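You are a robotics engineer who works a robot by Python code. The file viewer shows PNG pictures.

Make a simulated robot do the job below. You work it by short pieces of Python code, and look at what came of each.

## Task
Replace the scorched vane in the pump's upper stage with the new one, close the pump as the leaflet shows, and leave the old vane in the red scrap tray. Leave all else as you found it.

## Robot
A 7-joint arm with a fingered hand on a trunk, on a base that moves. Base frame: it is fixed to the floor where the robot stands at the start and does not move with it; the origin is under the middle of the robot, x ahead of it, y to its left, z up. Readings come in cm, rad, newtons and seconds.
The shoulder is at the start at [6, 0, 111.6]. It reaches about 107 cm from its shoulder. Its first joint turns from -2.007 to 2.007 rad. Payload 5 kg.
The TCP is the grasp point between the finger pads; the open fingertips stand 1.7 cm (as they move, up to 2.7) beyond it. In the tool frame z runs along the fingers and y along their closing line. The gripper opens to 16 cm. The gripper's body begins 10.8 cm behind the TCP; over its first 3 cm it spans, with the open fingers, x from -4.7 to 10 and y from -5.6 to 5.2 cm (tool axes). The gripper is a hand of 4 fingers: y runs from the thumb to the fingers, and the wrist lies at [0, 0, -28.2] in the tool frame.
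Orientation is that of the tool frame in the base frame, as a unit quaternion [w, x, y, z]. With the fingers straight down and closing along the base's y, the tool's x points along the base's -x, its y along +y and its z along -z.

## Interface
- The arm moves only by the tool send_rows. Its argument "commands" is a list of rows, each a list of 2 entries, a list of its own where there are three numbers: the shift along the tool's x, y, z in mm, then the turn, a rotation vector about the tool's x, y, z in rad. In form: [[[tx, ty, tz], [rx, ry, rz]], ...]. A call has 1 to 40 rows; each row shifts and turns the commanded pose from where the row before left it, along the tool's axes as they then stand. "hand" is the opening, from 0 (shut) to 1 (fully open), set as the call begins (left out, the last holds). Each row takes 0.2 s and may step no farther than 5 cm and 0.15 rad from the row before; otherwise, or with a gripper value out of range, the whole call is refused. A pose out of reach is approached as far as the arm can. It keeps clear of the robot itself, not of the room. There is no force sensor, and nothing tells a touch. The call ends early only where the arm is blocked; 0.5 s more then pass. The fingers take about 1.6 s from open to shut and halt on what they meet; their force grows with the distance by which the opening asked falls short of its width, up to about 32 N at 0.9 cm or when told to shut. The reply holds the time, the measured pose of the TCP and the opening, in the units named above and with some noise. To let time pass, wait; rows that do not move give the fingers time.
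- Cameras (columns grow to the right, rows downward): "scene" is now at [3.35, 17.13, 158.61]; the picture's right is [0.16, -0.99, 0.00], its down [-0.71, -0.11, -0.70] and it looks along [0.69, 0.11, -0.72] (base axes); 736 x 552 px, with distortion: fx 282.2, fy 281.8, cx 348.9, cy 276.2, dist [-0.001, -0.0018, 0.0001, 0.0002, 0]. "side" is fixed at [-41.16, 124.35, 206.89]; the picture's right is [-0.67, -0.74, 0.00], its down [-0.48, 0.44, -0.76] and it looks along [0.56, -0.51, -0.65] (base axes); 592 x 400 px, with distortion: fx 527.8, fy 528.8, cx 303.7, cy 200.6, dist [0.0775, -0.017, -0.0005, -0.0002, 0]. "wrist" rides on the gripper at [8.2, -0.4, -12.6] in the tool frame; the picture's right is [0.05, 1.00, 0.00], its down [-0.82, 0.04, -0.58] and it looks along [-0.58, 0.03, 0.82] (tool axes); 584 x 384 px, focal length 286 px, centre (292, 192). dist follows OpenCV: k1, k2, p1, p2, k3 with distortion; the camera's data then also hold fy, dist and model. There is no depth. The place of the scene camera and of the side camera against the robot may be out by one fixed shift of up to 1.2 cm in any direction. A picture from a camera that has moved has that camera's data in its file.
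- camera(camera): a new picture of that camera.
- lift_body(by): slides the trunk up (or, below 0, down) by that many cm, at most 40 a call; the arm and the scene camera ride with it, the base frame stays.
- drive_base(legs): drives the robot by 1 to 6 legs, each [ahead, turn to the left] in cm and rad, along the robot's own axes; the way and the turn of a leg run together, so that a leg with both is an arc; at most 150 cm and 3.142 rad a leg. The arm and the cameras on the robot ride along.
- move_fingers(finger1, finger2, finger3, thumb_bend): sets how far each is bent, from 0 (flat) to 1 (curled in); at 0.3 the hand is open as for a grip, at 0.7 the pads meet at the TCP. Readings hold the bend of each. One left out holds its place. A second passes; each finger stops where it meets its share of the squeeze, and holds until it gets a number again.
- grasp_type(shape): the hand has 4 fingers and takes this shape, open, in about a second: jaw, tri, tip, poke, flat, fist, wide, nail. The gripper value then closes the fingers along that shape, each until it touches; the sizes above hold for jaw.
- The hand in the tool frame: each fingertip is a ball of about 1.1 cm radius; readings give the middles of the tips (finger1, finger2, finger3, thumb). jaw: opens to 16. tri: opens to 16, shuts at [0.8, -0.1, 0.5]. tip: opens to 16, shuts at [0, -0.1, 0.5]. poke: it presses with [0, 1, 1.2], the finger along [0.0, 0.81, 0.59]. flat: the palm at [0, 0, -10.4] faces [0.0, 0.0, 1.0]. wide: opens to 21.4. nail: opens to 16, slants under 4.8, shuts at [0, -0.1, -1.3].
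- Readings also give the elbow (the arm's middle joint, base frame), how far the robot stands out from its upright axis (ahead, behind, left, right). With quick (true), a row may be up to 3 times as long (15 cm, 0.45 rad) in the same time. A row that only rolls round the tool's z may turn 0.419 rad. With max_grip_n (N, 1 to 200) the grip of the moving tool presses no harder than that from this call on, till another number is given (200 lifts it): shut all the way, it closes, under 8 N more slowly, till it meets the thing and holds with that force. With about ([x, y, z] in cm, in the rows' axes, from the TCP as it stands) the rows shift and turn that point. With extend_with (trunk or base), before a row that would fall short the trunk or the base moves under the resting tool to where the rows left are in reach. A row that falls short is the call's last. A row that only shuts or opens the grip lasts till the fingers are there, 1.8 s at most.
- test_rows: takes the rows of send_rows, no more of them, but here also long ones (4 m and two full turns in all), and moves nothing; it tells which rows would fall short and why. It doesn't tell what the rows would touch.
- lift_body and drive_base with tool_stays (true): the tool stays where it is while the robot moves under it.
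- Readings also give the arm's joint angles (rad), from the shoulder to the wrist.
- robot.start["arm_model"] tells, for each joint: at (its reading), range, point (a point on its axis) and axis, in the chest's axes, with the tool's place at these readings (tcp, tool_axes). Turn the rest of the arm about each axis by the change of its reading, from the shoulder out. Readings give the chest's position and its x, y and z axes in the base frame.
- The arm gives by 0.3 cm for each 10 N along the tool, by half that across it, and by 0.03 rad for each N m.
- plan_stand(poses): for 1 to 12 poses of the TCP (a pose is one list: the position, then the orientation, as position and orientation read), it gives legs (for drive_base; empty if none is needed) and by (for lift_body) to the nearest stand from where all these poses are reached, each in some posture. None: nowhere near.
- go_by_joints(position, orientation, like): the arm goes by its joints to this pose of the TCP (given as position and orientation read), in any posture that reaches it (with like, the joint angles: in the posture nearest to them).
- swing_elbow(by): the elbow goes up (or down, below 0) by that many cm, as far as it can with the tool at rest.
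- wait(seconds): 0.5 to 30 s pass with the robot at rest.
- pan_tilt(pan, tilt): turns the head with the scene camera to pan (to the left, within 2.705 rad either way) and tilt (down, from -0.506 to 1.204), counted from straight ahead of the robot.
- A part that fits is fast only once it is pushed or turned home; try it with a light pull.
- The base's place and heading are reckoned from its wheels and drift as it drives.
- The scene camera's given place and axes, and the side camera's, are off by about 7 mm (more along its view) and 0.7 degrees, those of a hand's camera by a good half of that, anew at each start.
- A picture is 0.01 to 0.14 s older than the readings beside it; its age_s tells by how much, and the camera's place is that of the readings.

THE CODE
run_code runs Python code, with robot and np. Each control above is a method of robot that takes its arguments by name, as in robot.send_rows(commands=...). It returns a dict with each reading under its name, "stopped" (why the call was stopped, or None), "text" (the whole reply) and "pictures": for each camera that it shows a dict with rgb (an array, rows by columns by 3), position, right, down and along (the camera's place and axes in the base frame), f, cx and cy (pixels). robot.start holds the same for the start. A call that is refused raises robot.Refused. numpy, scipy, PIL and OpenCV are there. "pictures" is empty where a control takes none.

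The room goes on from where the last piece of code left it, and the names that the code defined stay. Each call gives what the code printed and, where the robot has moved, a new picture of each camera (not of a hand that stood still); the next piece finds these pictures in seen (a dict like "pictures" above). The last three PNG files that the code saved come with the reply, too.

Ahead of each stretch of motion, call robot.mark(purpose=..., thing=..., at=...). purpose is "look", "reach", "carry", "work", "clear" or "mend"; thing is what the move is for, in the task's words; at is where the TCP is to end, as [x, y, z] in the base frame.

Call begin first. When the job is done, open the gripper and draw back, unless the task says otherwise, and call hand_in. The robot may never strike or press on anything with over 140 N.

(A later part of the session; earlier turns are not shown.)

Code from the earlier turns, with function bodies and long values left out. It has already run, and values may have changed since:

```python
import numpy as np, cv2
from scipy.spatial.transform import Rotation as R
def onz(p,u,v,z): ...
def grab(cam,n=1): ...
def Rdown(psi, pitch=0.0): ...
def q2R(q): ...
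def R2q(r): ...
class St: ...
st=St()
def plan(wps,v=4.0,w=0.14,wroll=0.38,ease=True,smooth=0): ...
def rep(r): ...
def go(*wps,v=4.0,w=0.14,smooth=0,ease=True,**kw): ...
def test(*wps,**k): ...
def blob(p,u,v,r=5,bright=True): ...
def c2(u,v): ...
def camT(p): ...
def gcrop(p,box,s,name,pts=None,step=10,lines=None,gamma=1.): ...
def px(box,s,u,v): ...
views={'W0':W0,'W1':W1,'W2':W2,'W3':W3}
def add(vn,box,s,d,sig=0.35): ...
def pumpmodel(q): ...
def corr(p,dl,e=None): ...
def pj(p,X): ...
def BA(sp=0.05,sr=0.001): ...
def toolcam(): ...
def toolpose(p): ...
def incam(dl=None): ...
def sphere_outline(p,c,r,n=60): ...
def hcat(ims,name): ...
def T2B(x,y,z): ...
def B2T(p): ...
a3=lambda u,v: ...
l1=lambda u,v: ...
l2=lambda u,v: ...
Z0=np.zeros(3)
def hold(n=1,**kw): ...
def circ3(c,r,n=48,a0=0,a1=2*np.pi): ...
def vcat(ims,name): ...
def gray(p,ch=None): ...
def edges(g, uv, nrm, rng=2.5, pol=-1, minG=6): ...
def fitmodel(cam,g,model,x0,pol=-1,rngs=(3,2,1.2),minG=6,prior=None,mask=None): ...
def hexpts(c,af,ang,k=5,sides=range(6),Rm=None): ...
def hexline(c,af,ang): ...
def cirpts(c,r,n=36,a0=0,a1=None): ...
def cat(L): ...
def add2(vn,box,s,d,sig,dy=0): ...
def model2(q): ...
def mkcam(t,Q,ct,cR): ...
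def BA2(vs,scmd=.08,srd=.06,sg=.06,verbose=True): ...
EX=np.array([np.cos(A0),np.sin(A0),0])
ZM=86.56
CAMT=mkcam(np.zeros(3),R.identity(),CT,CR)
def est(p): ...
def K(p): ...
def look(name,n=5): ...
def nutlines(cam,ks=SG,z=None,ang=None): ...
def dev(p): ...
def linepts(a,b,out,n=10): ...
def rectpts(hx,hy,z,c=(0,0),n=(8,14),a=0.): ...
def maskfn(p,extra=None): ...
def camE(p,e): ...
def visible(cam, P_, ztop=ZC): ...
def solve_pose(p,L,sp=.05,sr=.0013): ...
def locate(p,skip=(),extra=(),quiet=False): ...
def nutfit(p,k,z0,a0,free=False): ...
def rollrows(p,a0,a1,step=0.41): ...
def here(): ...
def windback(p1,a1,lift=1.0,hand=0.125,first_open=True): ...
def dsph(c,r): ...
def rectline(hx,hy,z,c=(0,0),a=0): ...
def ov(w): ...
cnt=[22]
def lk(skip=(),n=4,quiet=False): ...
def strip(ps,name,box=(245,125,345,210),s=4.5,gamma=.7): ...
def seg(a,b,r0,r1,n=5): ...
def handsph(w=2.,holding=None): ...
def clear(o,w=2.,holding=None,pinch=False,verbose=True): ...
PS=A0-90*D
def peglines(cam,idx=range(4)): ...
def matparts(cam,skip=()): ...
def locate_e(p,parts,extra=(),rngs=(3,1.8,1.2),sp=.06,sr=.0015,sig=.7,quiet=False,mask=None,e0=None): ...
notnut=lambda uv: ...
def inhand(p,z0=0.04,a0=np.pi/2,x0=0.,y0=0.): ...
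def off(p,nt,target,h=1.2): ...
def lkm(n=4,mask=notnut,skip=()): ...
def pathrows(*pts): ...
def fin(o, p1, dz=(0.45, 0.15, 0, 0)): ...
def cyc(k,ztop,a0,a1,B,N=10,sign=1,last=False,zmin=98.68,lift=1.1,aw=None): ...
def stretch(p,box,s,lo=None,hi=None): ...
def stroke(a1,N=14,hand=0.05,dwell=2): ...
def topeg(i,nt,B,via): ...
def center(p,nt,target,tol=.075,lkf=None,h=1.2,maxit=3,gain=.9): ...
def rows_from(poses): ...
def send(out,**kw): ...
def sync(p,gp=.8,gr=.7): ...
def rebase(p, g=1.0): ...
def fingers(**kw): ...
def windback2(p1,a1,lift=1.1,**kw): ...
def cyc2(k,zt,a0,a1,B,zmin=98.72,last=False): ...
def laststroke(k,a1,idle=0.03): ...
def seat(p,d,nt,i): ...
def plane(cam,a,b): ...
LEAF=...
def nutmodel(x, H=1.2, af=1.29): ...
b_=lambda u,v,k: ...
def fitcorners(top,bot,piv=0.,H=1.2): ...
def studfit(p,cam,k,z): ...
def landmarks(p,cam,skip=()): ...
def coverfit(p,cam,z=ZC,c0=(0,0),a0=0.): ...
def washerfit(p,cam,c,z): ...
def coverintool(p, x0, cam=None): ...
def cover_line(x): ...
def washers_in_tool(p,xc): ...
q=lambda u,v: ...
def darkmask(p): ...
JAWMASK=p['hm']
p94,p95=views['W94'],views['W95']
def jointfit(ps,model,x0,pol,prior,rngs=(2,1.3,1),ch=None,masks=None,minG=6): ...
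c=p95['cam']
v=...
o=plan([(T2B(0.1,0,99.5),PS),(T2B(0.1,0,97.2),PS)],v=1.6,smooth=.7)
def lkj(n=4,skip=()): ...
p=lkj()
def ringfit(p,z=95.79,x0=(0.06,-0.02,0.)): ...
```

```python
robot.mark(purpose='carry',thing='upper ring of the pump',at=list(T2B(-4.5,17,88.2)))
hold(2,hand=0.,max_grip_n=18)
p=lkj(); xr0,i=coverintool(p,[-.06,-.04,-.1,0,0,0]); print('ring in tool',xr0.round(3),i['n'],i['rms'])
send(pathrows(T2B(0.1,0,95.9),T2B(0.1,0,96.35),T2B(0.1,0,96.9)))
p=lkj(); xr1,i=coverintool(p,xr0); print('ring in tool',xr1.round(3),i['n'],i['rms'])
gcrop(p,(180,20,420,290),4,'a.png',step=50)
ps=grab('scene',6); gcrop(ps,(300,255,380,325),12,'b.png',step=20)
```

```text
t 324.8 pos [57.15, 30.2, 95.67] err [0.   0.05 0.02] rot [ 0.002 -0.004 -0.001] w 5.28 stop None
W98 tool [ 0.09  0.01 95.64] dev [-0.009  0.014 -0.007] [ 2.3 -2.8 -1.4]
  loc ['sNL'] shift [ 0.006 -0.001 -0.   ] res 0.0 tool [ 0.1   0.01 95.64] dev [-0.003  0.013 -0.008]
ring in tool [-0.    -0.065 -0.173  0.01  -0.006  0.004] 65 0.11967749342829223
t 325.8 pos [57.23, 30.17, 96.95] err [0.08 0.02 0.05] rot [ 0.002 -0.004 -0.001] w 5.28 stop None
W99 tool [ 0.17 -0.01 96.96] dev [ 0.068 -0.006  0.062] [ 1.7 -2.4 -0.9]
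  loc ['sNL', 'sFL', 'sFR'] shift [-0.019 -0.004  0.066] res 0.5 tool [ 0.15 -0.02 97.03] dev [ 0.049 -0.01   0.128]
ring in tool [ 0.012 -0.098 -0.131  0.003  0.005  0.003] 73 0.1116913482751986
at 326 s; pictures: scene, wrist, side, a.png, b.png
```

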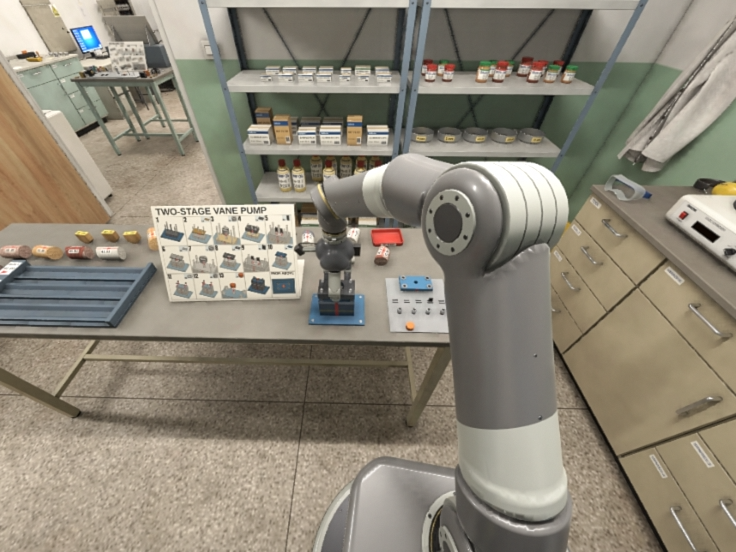

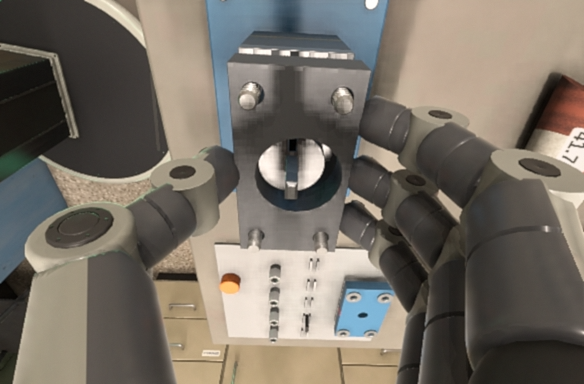

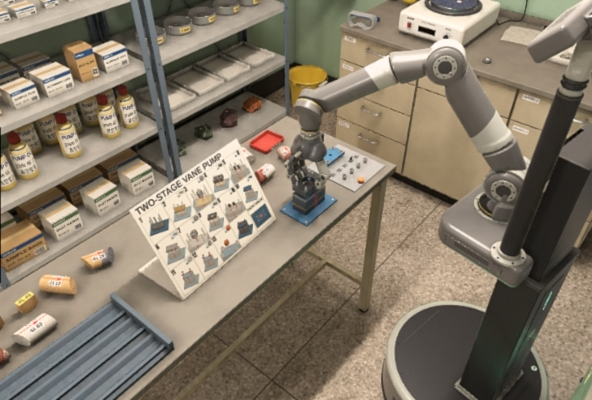

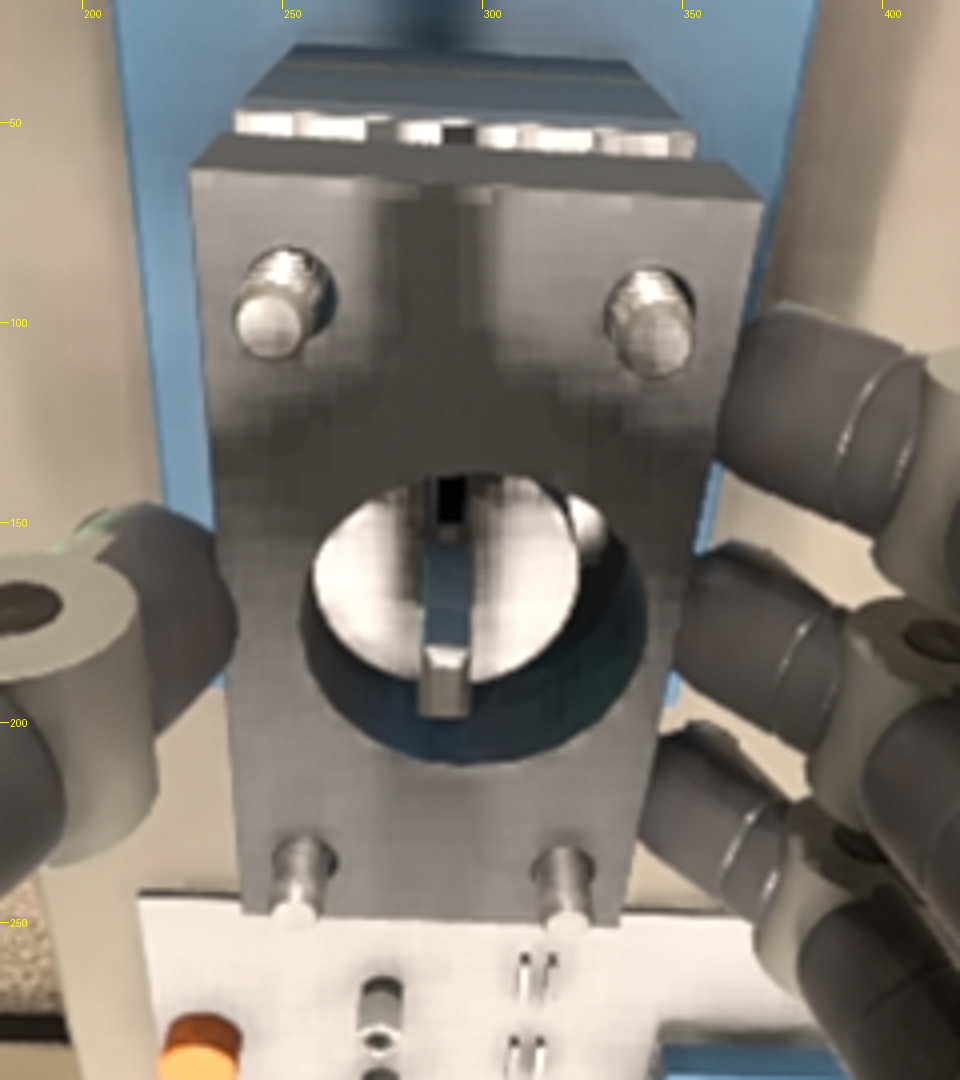

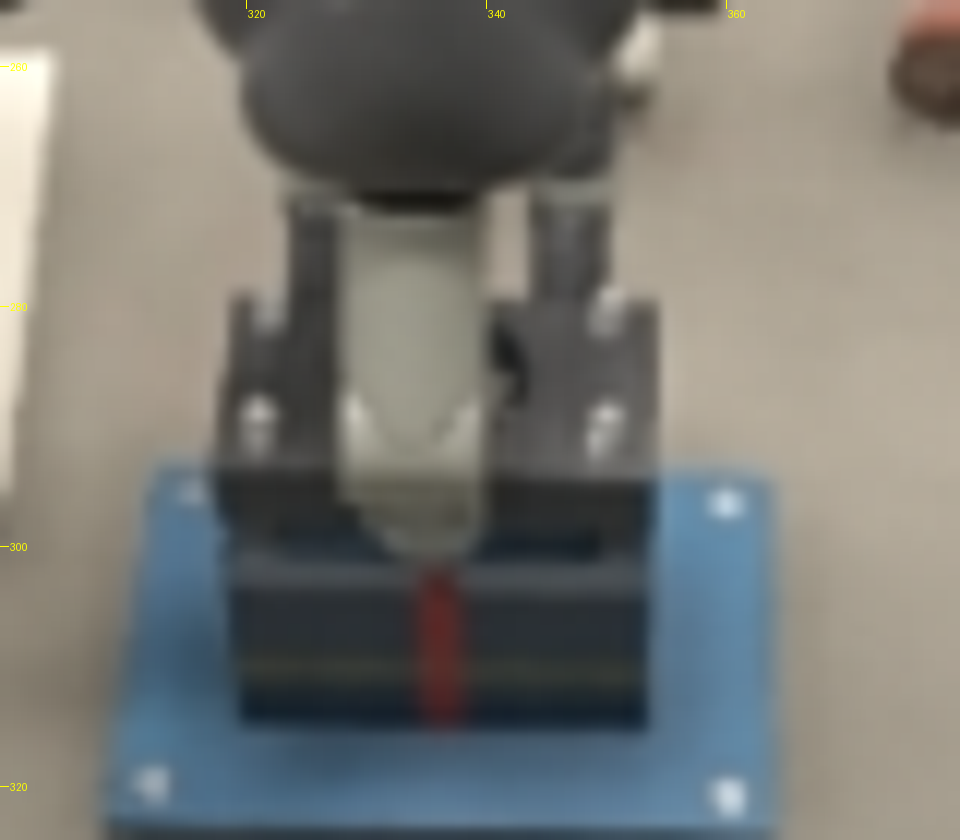

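```python
print(Z0,ZM)
robot.mark(purpose='carry',thing='upper ring of the pump',at=list(T2B(-4.5,16,88.2)))
o1=pathrows(*[T2B(0.1,0,z) for z in (97.4,98.2,99.0,99.8,100.6)])
p0=st.p.copy(); st.p=o1[-1][:3].copy()
o2=plan([(T2B(0.1,0.3,102.0),PS),(T2B(-3.4,11.5,102.),PS),(T2B(-4.5,16,96.5),PS),(T2B(-4.5,16,89.6),PS)],v=3.2,smooth=1.5); st.p=p0
o=np.vstack([o1,o2]); print([tuple(map(float,B2T(a[:3]))) for a in o])
send(o)
p=lkj()
gcrop(p,(0,0,584,384),2,'a.png',step=50)
ps=grab('scene',10); gcrop(ps,(250,250,380,345),9,'b.png',step=20)
```

```text
[0. 0. 0.] 86.56
[(0.1, 0.0, 97.4), (0.1, 0.0, 98.2), (0.1, 0.0, 99.0), (0.1, 0.0, 99.8), (0.1, 0.0, 100.6), (0.01, 0.55, 101.84), (-0.76, 3.06, 102.0), (-1.69, 6.03, 102.0), (-2.62, 9.01, 102.0), (-3.49, 11.87, 101.51), (-3.97, 13.84, 99.14), (-4.44, 15.74, 96.72), (-4.5, 16.0, 93.65), (-4.5, 16.0, 91.0), (-4.5, 16.0, 89.6)]
t 329.3 pos [50.38, 45.14, 89.62] err [-0.   -0.22  0.02] rot [ 0.004 -0.001 -0.004] w 5.27 stop None
W100 tool [-4.55 15.8  89.6 ] dev [-0.024 -0.205 -0.005] [ 2.2 -0.8 -3.1]
  loc ['bNL', 'bNR'] shift [-0.004 -0.007  0.018] res 0.4 tool [-4.56 15.79 89.61] dev [-0.028 -0.211  0.014]
at 329 s; pictures: scene, wrist, side, a.png, b.png
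```

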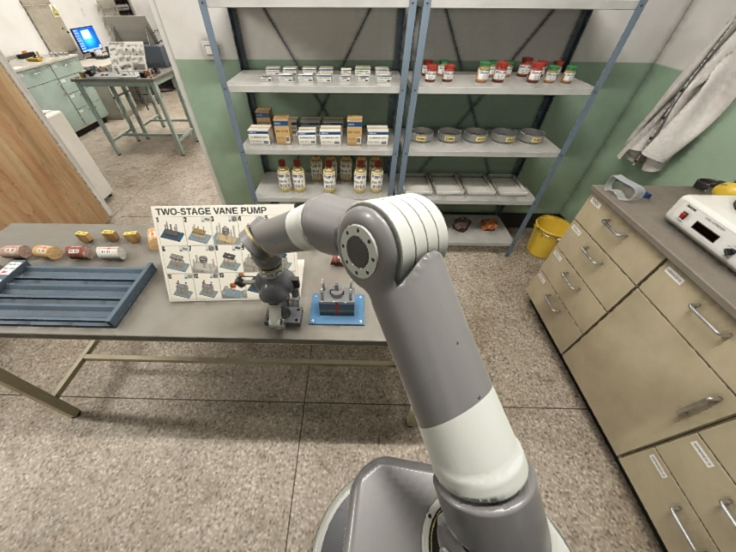

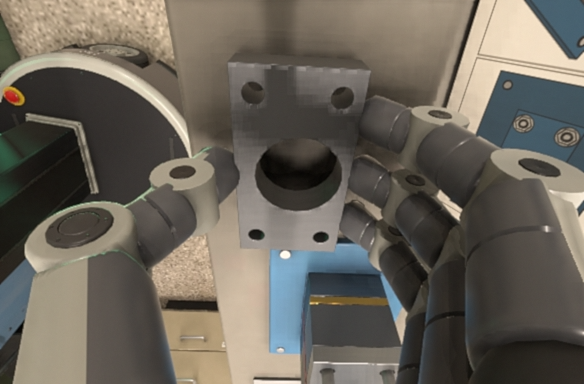

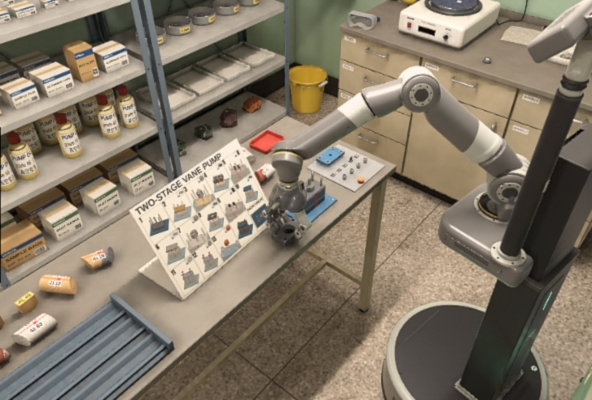

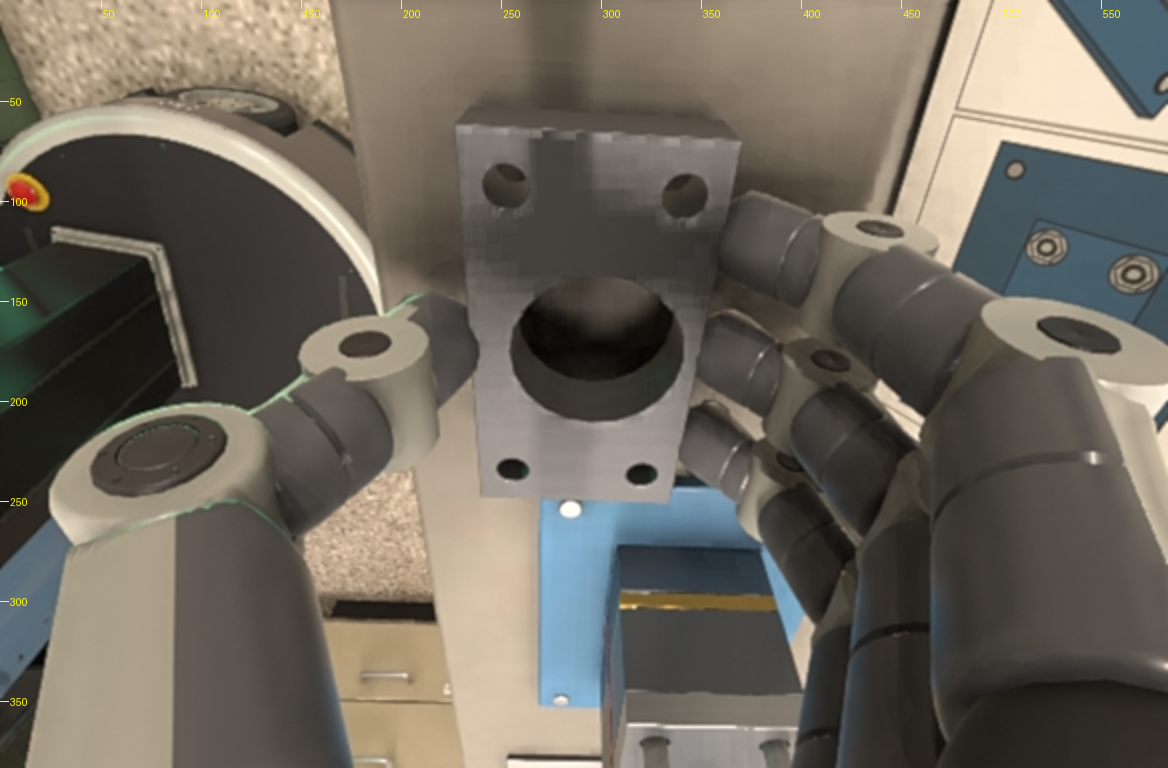

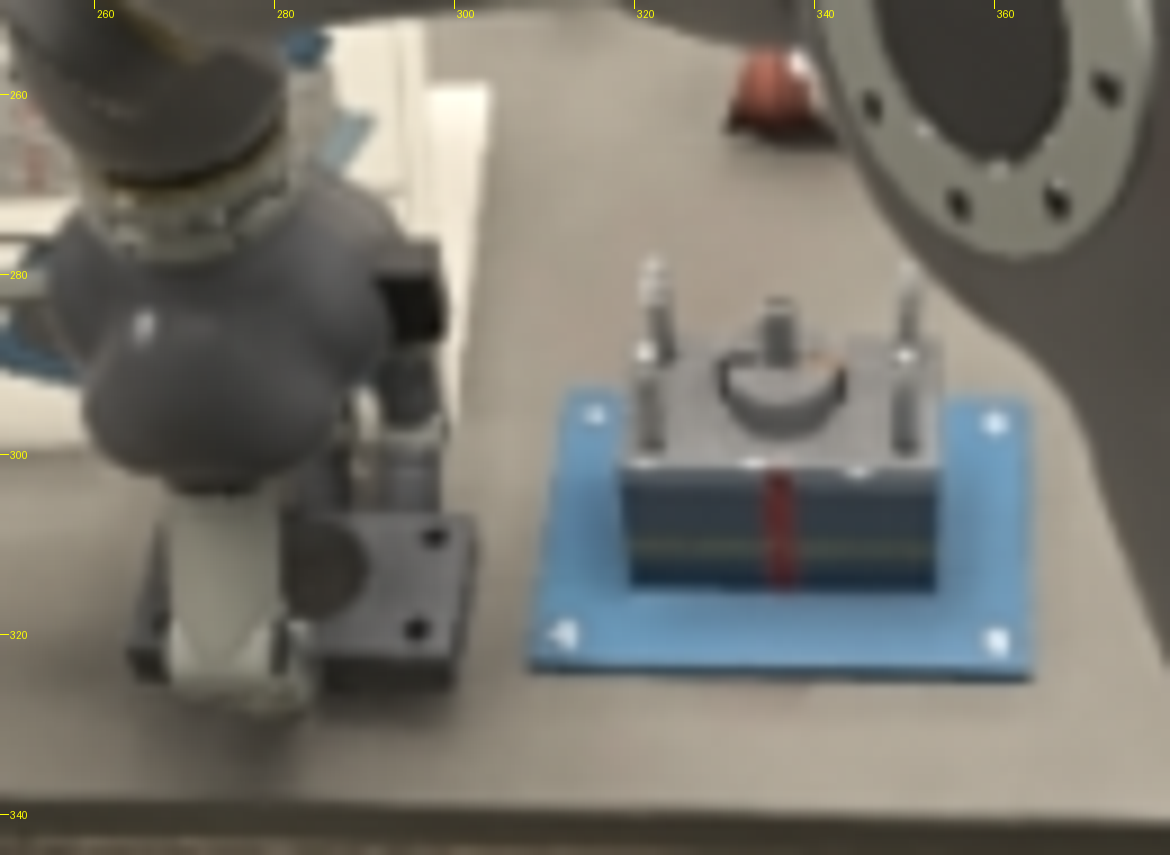

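```python
xr,i=coverintool(p,xr1); print(xr.round(3))
Rm=R.from_rotvec(xr[3:6])
x,i=fitmodel(CAMT,gray(p),lambda x:tuple(Rm.apply(a)+xr[:3] for a in linepts([5.255,-2.866,x[0]],[5.255,2.866,x[0]],[1,0,0],20)),[2.0],pol=0,rngs=(2,1.3,1),prior=[.5],minG=2); print('thick',x,i['n'],i['rms'])
# bench front edge in two views
ps_=[views[k] for k in ('W100','W96','W95','W94')]
x,n,r=jointfit(ps_,lambda x:linepts(T2B(x[0]-x[2]*25,-25,x[1]),T2B(x[0]+x[2]*22,22,x[1]),-EX,120),[-10.6,86.4,0.0],0,[2,2,.05],rngs=(6,3,1.5,1),minG=3); print(x.round(3),n,r)
gcrop(p,(130,0,400,384),3,'a.png',step=50,lines=[pj(p['cam'],np.array([T2B(x[0]+x[2]*y,y,x[1]) for y in (0,22)]))])
```

```text
[-0.003 -0.087 -0.056  0.014 -0.004  0.008]
thick [2.05173307] 13 0.028449976505485367
[-10.788  86.254  -0.003] [68, 45, 34, 24] 0.3319210999567629
at 329 s; pictures: a.png
```

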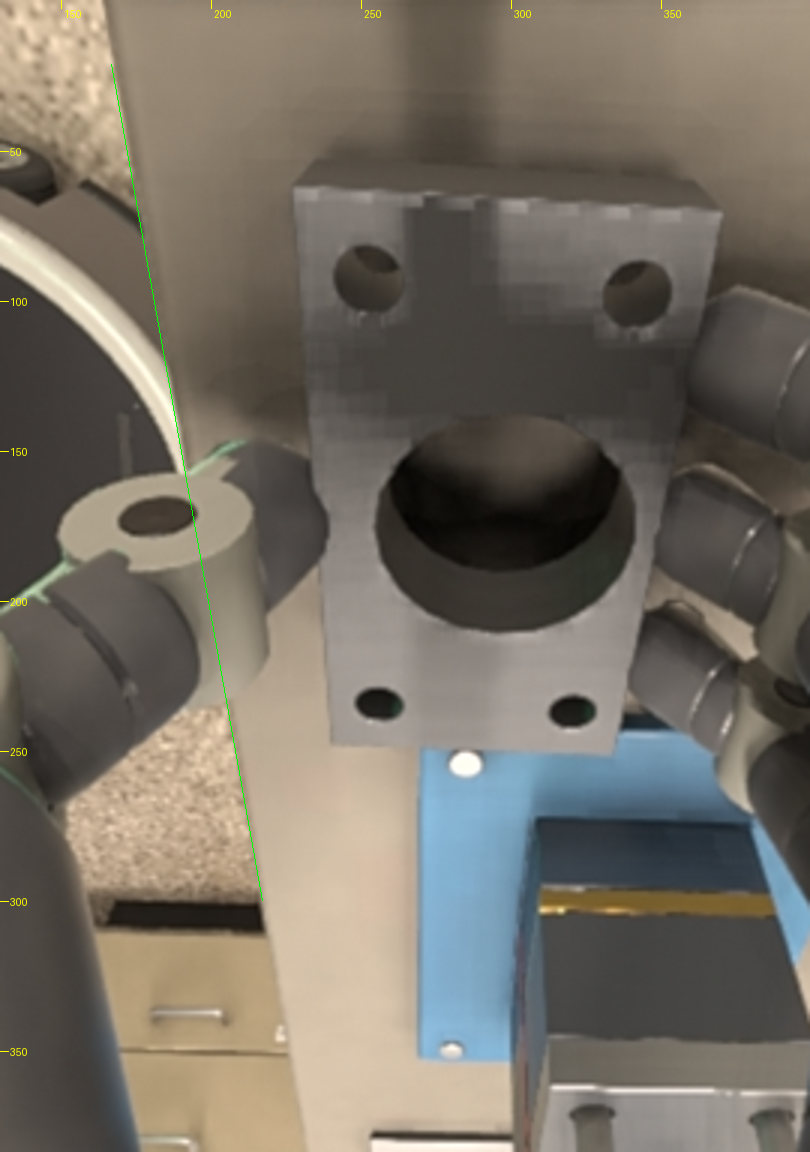

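```python
send(pathrows(*[T2B(-4.5,16,z) for z in (88.9,88.45,88.18)]))
p=lkj(); x,i=coverintool(p,xr); print(x.round(3), 'top z',(p['t']+p['Q'].apply(x[:3]))[2])
```

```text
t 330.3 pos [50.38, 45.14, 88.35] err [-0.   -0.22  0.17] rot [ 0.003  0.    -0.001] w 5.27 stop None
W101 tool [-4.56 15.82 88.31] dev [-0.034 -0.191  0.131] [ 2.3 -0.6 -1.5]
  loc ['bNL', 'bNR'] shift [ 0.029  0.023 -0.01 ] res 0.4 tool [-4.53 15.83 88.3 ] dev [-0.005 -0.168  0.121]
[ 0.001 -0.082 -0.066  0.003 -0.006  0.004] top z 88.36692785827151
at 330 s; pictures: scene, wrist, side
```

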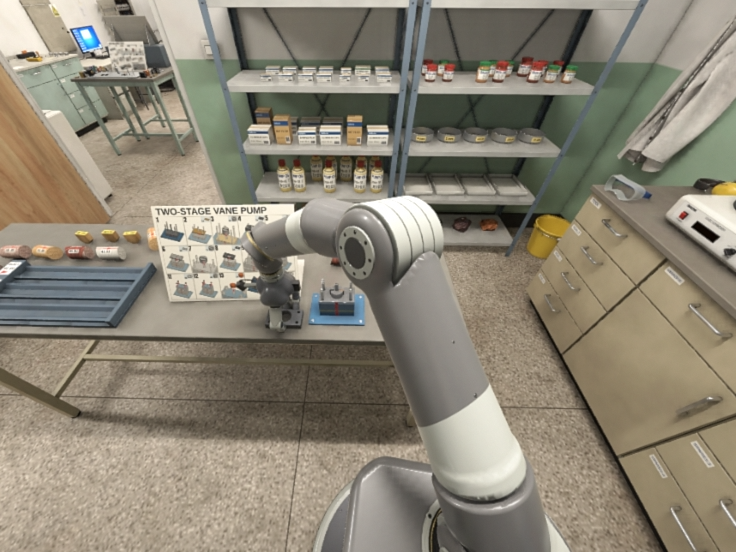

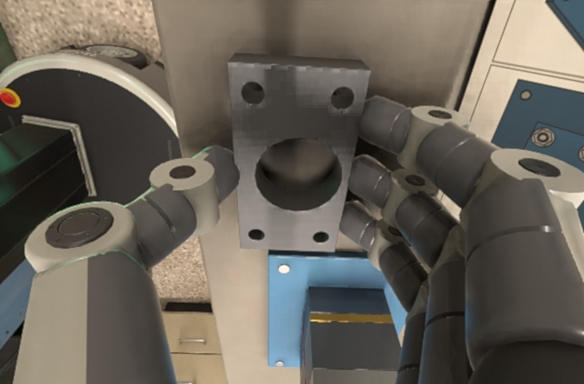

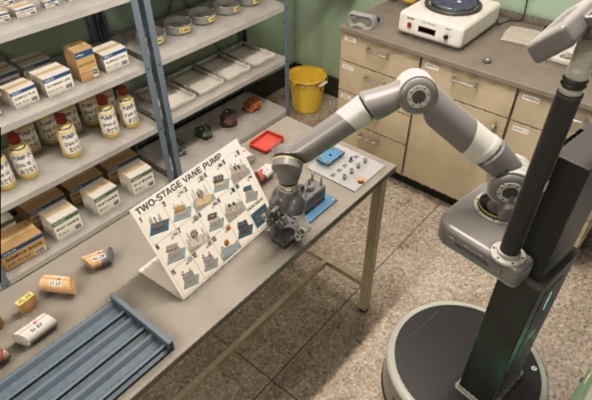

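```python
robot.mark(purpose='clear',thing='upper ring of the pump',at=list(T2B(-4.5,16,92)))
hold(2,hand=0.44)
p=lkj(); x,i=coverintool(p,x); RING_BENCH=B2T(p['t']+p['Q'].apply(x[:3])); RING_YAW=((p['Q']*R.from_rotvec(x[3:])*Rdown(PS).inv()).as_rotvec()); print(RING_BENCH,RING_YAW.round(4))
robot.mark(purpose='reach',thing='rotor of the upper stage',at=list(T2B(0,0,95.85)))
o=plan([(T2B(-4.5,16,95.),PS),(T2B(-3.4,11.5,101.6),PS),(T2B(0,0,101.6),PS)],v=4.0,smooth=2.0)
print([tuple(map(float,B2T(a[:3]))) for a in o])
send(o)
r=robot.grasp_type(shape='tip'); rep(r)
p=lk(n=8)
gcrop(p,(220,20,380,210),6,'a.png',step=10)
seenw=set()
for i,l in enumerate(st.log):
    r=l[3]
    if r['shape']=='tip':
        key=(round(r['gripper_width'],1),round(r['fingertips'][0][1]))
        if key not in seenw and len(seenw)<25: seenw.add(key); print(i,r['gripper_width'],r['fingertips'],r['bend'])
```

```text
t 331.6 pos [50.35, 45.15, 88.2] err [-0.03 -0.21  0.02] rot [ 0.002 -0.001 -0.003] w 6.96 stop None
W102 tool [-4.53 15.81 88.25] dev [-0.003 -0.192  0.07 ] [ 1.3 -1.6 -1.6]
  loc ['bNL', 'bNR'] shift [ 0.006 -0.017  0.03 ] res 0.2 tool [-4.53 15.79 88.28] dev [ 0.002 -0.209  0.099]
[-4.6  15.79 88.07] [-0.0142  0.0008 -0.0128]
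[(-4.5, 16.0, 89.76), (-4.5, 16.0, 92.73), (-4.32, 15.27, 96.07), (-3.84, 13.31, 98.94), (-3.27, 11.07, 101.48), (-2.28, 7.72, 101.6), (-1.29, 4.37, 101.6), (-0.45, 1.51, 101.6), (0.0, 0.0, 101.6)]
t 333.9 pos [57.01, 30.08, 101.7] err [-0.04 -0.05  0.1 ] rot [ 0.003  0.    -0.001] w 6.97 stop None
t 334.8 pos [57.01, 30.08, 101.7] err [-0.04 -0.05  0.1 ] rot [ 0.002 -0.004 -0.004] w 15.83 stop None
W103 tool [ -0.03  -0.06 101.69] dev [-0.017 -0.066  0.09 ] [ 2.7 -2.5 -2.8]
  loc ['sNL', 'sFL', 'sNR', 'sFR'] shift [0.005 0.011 0.012] res 0.8 tool [ -0.02  -0.05 101.7 ] dev [-0.012 -0.056  0.102]
3 5.43 [[2.98, 12.23, -1.14], [-0.06, 3.06, 0.59], [-2.99, 12.22, -1.2], [-0.05, -4.68, 0.4]] [0.03, 0.6, 0.03, 0.53]
4 3.67 [[3.05, 12.39, -1.36], [0.08, 2.75, 0.57], [-2.97, 12.48, -1.43], [0.0, -3.09, 0.34]] [0.01, 0.61, 0.01, 0.61]
5 2.12 [[3.07, 11.98, -1.1], [0.03, 2.12, 0.63], [-3.04, 12.04, -1.13], [-0.02, -2.08, 0.32]] [0.05, 0.65, 0.05, 0.65]
6 2.06 [[2.96, 9.47, 0.55], [0.03, 2.12, 0.63], [-2.97, 9.42, 0.45], [0.03, -2.14, 0.36]] [0.27, 0.65, 0.27, 0.65]
8 3.53 [[2.98, 12.24, -1.25], [-0.04, 2.63, 0.56], [-3.05, 12.21, -1.24], [-0.01, -2.95, 0.46]] [0.02, 0.62, 0.04, 0.61]
9 3.4 [[3.06, 12.51, -1.48], [0.0, 2.79, 0.72], [-3.02, 12.49, -1.52], [-0.01, -2.95, 0.46]] [0.01, 0.61, 0.01, 0.61]
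10 1.99 [[3.06, 12.51, -1.48], [0.04, 2.2, 0.7], [-3.02, 12.49, -1.52], [-0.03, -2.23, 0.4]] [0.01, 0.64, 0.01, 0.65]
11 1.94 [[3.06, 12.51, -1.48], [-0.03, 2.13, 0.75], [-3.02, 12.49, -1.52], [-0.03, -2.23, 0.4]] [0.01, 0.64, 0.01, 0.65]
12 0.51 [[3.0, 12.37, -1.41], [0.0, 1.27, 0.5], [-3.09, 12.44, -1.4], [-0.03, -1.29, 0.42]] [0.02, 0.69, 0.02, 0.69]
13 0.46 [[2.99, 10.16, 0.22], [-0.03, 1.15, 0.52], [-2.98, 9.69, 0.43], [0.05, -1.14, 0.28]] [0.19, 0.7, 0.25, 0.69]
15 0.44 [[2.99, 10.16, 0.22], [-0.01, 1.23, 0.61], [-3.1, 9.48, 0.38], [0.05, -1.32, 0.42]] [0.19, 0.7, 0.27, 0.69]
16 2.31 [[2.9, 12.35, -1.42], [0.02, 2.07, 0.62], [-2.96, 12.25, -1.2], [-0.01, -2.44, 0.48]] [0.02, 0.65, 0.03, 0.64]
17 1.86 [[2.9, 12.35, -1.42], [-0.02, 2.1, 0.76], [-2.96, 12.3, -1.4], [-0.04, -2.17, 0.36]] [0.02, 0.65, 0.02, 0.65]
18 0.64 [[2.9, 12.35, -1.42], [0.0, 1.72, 0.69], [-2.99, 12.19, -1.17], [0.01, -1.42, 0.36]] [0.02, 0.67, 0.03, 0.7]
22 2.16 [[3.04, 12.57, -1.5], [-0.01, 2.2, 0.56], [-2.93, 12.52, -1.57], [0.14, -2.17, 0.45]] [0.02, 0.65, 0.01, 0.65]
23 1.18 [[3.01, 9.36, 0.45], [0.0, 1.42, 0.48], [-2.96, 9.46, 0.4], [-0.03, -1.72, 0.35]] [0.27, 0.69, 0.26, 0.67]
24 2.19 [[3.04, 12.19, -1.16], [0.0, 2.1, 0.63], [-3.08, 12.48, -1.54], [0.0, -2.15, 0.37]] [0.03, 0.65, 0.02, 0.65]
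25 0.98 [[3.0, 10.8, -0.1], [-0.03, 1.34, 0.64], [-3.03, 9.44, 0.41], [-0.02, -1.7, 0.42]] [0.15, 0.69, 0.27, 0.67]
26 1.96 [[3.01, 12.19, -1.24], [0.01, 2.02, 0.55], [-2.98, 12.39, -1.49], [0.05, -2.18, 0.39]] [0.03, 0.65, 0.02, 0.65]
27 0.93 [[3.04, 9.55, 0.37], [-0.05, 1.41, 0.59], [-3.0, 9.5, 0.38], [0.02, -1.7, 0.39]] [0.27, 0.68, 0.27, 0.67]
34 2.1 [[3.01, 12.52, -1.46], [-0.04, 1.99, 0.61], [-3.1, 12.1, -1.24], [-0.09, -2.3, 0.36]] [0.02, 0.65, 0.03, 0.65]
36 0.55 [[3.01, 9.5, 0.35], [-0.03, 0.7, 0.46], [-2.94, 9.53, 0.49], [0.0, -0.99, 0.15]] [0.26, 0.72, 0.26, 0.71]
41 0.62 [[2.98, 10.82, -0.18], [-0.05, 1.14, 0.5], [-2.93, 10.83, -0.2], [-0.06, -1.42, 0.27]] [0.16, 0.7, 0.15, 0.68]
42 0.65 [[3.05, 10.08, 0.33], [0.05, 1.0, 0.55], [-3.04, 10.03, 0.33], [0.03, -1.54, 0.35]] [0.19, 0.7, 0.22, 0.68]
49 0.68 [[2.97, 10.76, -0.33], [-0.08, 1.33, 0.61], [-3.06, 10.76, -0.37], [-0.03, -1.63, 0.4]] [0.16, 0.69, 0.16, 0.68]
at 335 s; pictures: scene, wrist, side, a.png
```

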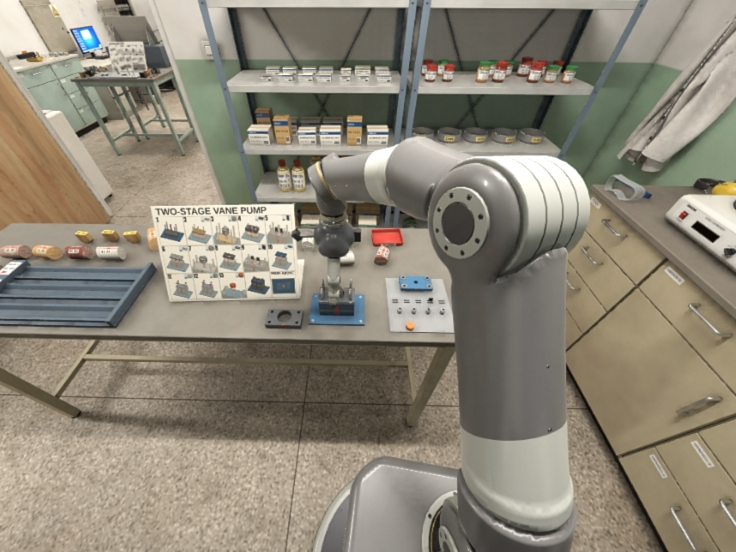

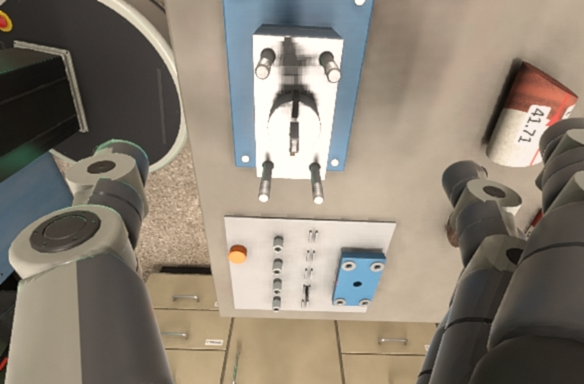

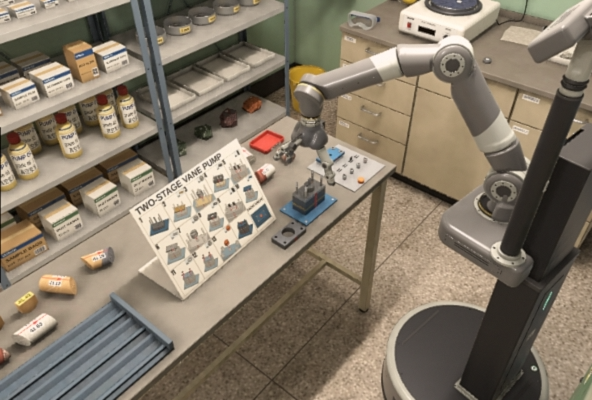

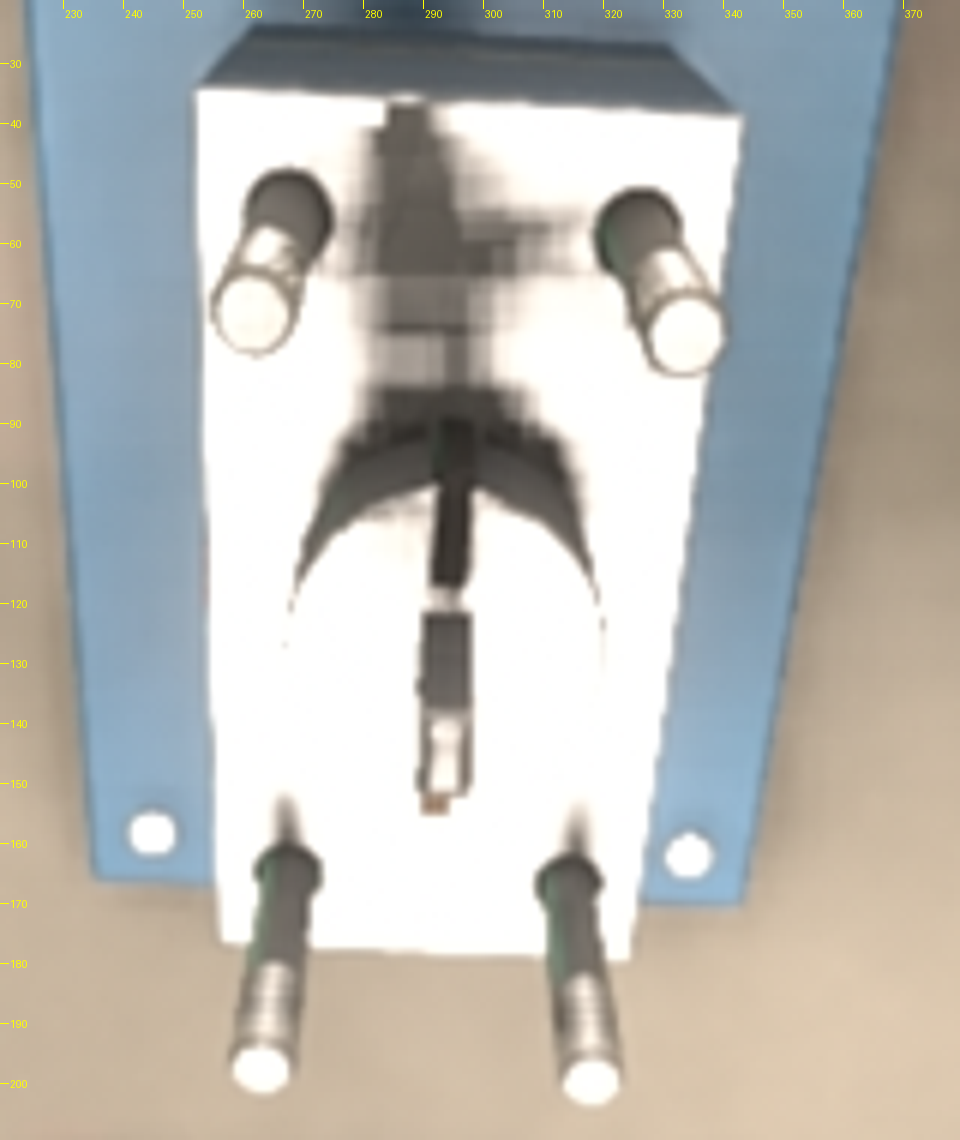

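```python
c=p['cam']
for nm,(u,v) in dict(good_out_top=(295.5,97.5),good_in=(294.3,117.3),shaft_base=(294,121.5),brown_out=(291.8,155.2),good_bot=(295.7,89.2)).items(): print(nm,B2T(onz(c,u,v,95.77)),B2T(onz(c,u,v,93.77)))
for x0 in ([0,-.08,0,0,0,0],[0,-.08,.2,0,0,0]):
    x,i=coverintool(views['W102'],x0); print(x.round(3),i['n'],i['rms'])
x,i=fitmodel(c,gray(p),lambda x:rectpts(2.855,5.255,x[3],x[:2],a=x[2],n=(14,24)),[0,0,0,93.77],pol=-1,rngs=(2,1.3,1),prior=[.3,.3,.05,.5],mask=maskfn(p),minG=3); print('plate',x.round(3),i['n'],i['rms'])
go((T2B(0.07,0,97.3),PS),v=0.9,hand=0.30)
p=lk(n=6)
gcrop(p,(170,40,420,290),4,'a.png',step=20)
```

```text
good_out_top [ 0.01  2.09 95.77] [ 0.07  1.48 93.77]
good_in [ 0.    0.8  95.77] [ 0.06  0.04 93.77]
shaft_base [-0.    0.51 95.77] [ 0.05 -0.28 93.77]
brown_out [-0.03 -2.01 95.77] [ 0.03 -3.08 93.77]
good_bot [-0.    2.6  95.77] [ 0.05  2.05 93.77]
[-0.002 -0.072  0.204  0.004 -0.015  0.011] 77 0.1203127749906478
[-0.003 -0.071  0.206  0.004 -0.015  0.011] 77 0.11917736922934864
plate [ 0.002  0.015  0.001 93.794] 71 0.17085240944843139
t 336.7 pos [57.16, 29.96, 97.49] err [ 0.04 -0.18  0.19] rot [ 0.002 -0.001 -0.004] w 5.98 stop None
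W104 tool [ 0.02 -0.12 97.44] dev [-0.034 -0.121  0.141] [ 1.6 -1.2 -2.6]
  loc ['sNL', 'sFL', 'sNR', 'sFR'] shift [ 0.011 -0.02  -0.01 ] res 0.5 tool [ 0.03 -0.14 97.43] dev [-0.024 -0.142  0.131]
at 337 s; pictures: scene, wrist, side, a.png
```

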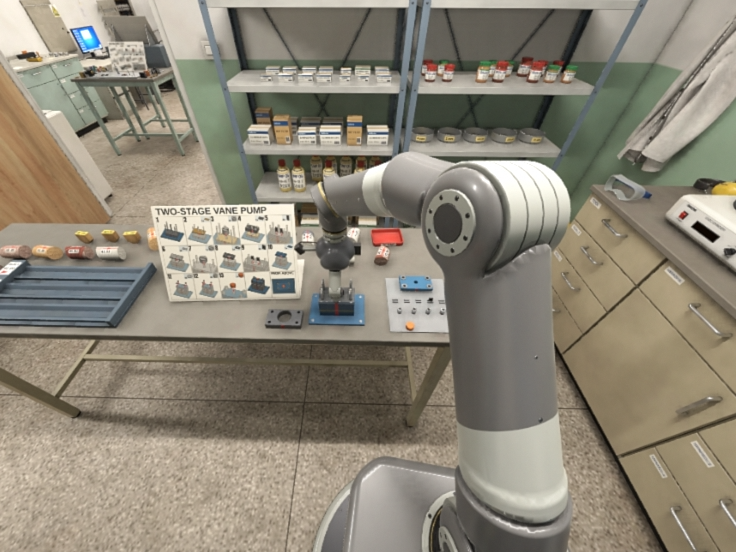

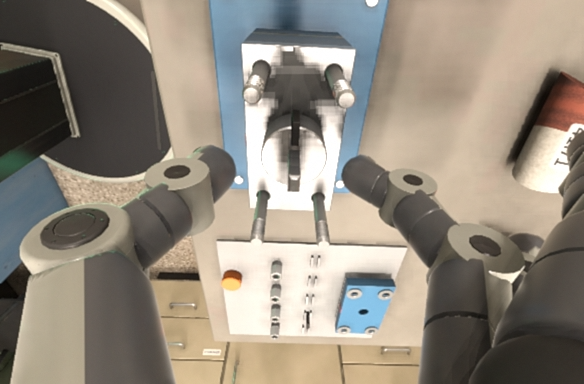

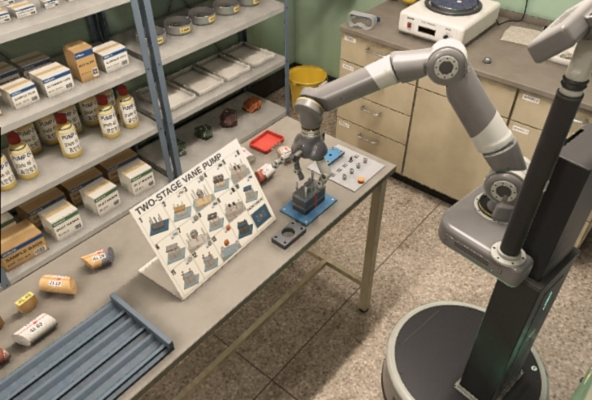

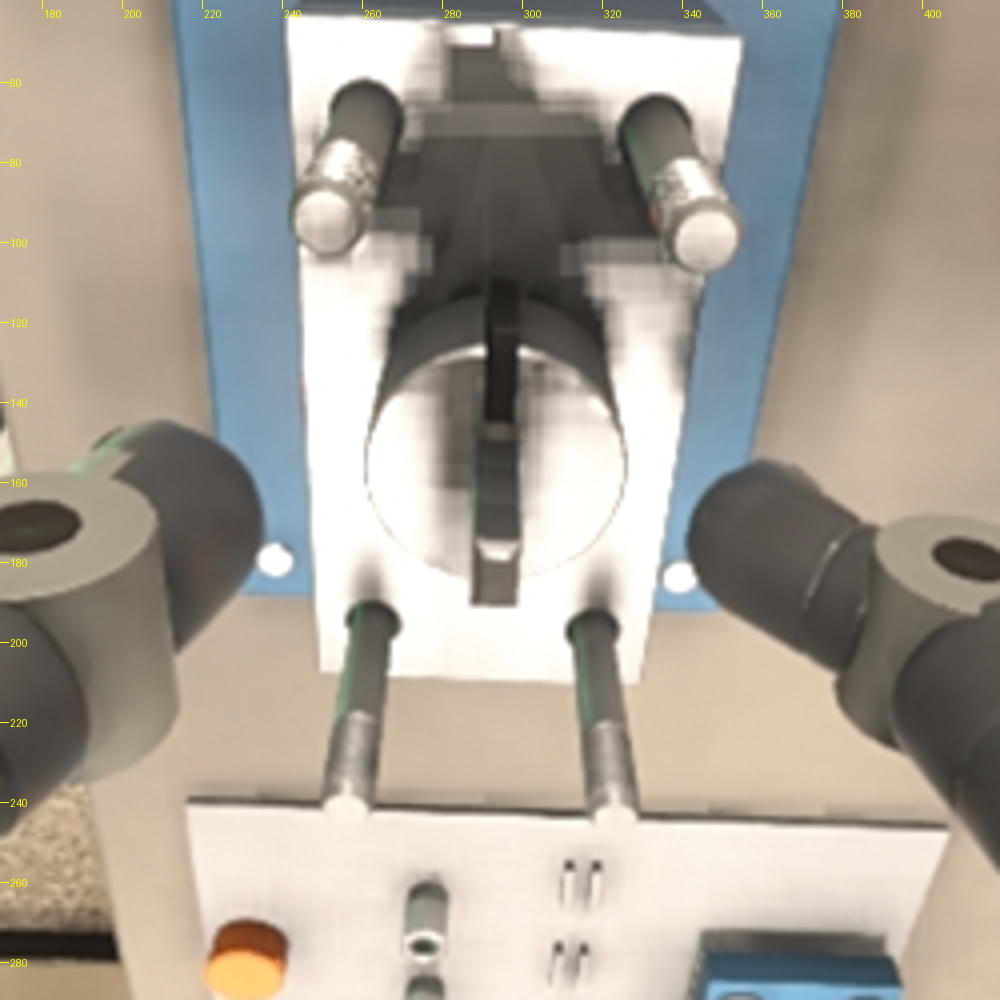

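```python
sync(p,.55)
send(pathrows(*[T2B(0.07,0,z) for z in (96.6,96.1,95.85)]),hand=0.28)
p=lk(n=6)
def rotorfit(p,z=95.78,x0=(0,0)):
    x,i=fitmodel(p['cam'],gray(p),lambda x:cirpts(T2B(x[0],x[1],z),1.78,48),list(x0),pol=-1,rngs=(2,1.3,1),prior=[.3,.3],mask=maskfn(p),minG=5); return x.round(3),i['n'],round(i['rms'],2)
print(rotorfit(p),st.last['fingertips'])
gcrop(p,(200,80,400,260),5,'a.png',step=20)
```

```text
t 338.2 pos [57.0, 30.16, 95.96] err [-0.12  0.02  0.11] rot [ 0.002 -0.001 -0.004] w 4.56 stop None
W105 tool [-0.04 -0.01 95.96] dev [-0.109 -0.02   0.11 ] [ 1.7 -1.3 -2.8]
  loc ['sFL', 'sFR'] shift [ 0.04  -0.084  0.06 ] res 0.8 tool [-0.01 -0.09 96.02] dev [-0.069 -0.104  0.17 ]
(array([-0.029,  0.104]), 26, 0.28) [[3.01, 12.14, -1.23], [-0.01, 3.33, 0.64], [-2.98, 12.07, -1.1], [0.03, -3.45, 0.4]]
at 338 s; pictures: scene, wrist, side, a.png
```

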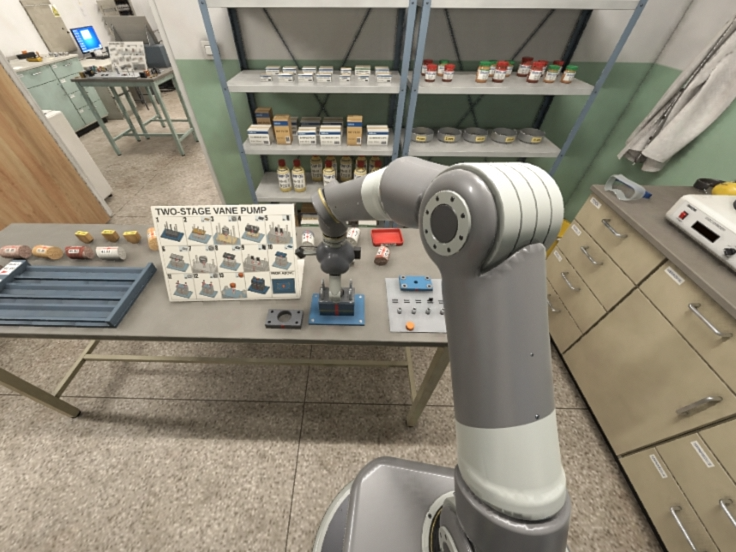

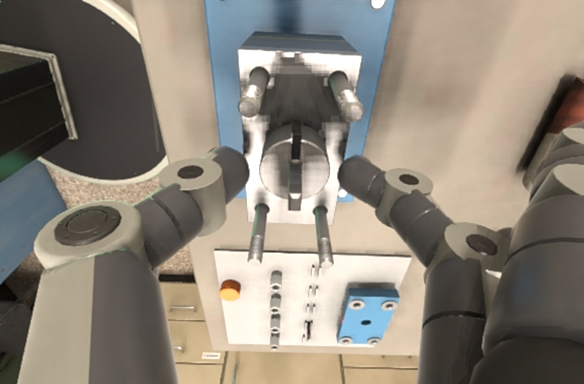

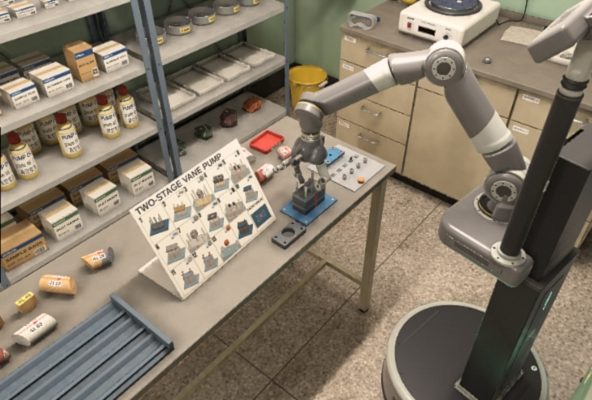

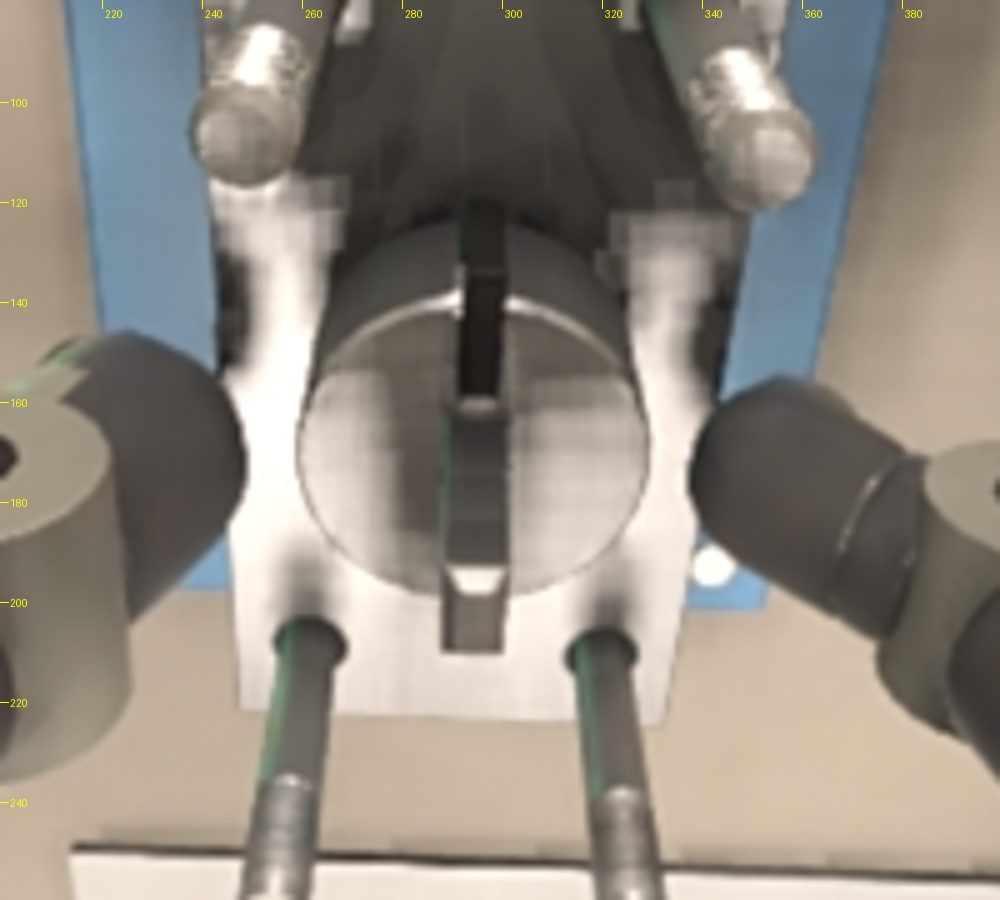

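```python
def rotorintool(p,x0,r=1.78,tilt=False):
    def mdl(x):
        Rm=R.from_rotvec([x[3],x[4],0]); return tuple(Rm.apply(a)+x[:3] for a in cirpts([0,0,0],r,60))
    x,i=fitmodel(CAMT,gray(p),mdl,list(x0)+[0,0],pol=0,rngs=(2,1.3,1),prior=[.3,.3,.15,.02 if tilt else .001,.02 if tilt else .001],mask=maskfn(p),minG=4); return x.round(3),i['n'],round(i['rms'],2)
print(rotorintool(p,[0,0,.2]))
t,Q=est(p); print(B2T(t))
x,_,_=rotorintool(p,[0,0,.2])
gcrop(p,(240,110,350,220),8,'a.png',step=10,lines=[pj(CAMT,cirpts(x[:3],1.78,60)[0])])
```

```text
(array([0.149, 0.007, 0.096, 0.   , 0.   ]), 39, 0.15)
[-0.04 -0.01 95.96]
at 338 s; pictures: a.png
```

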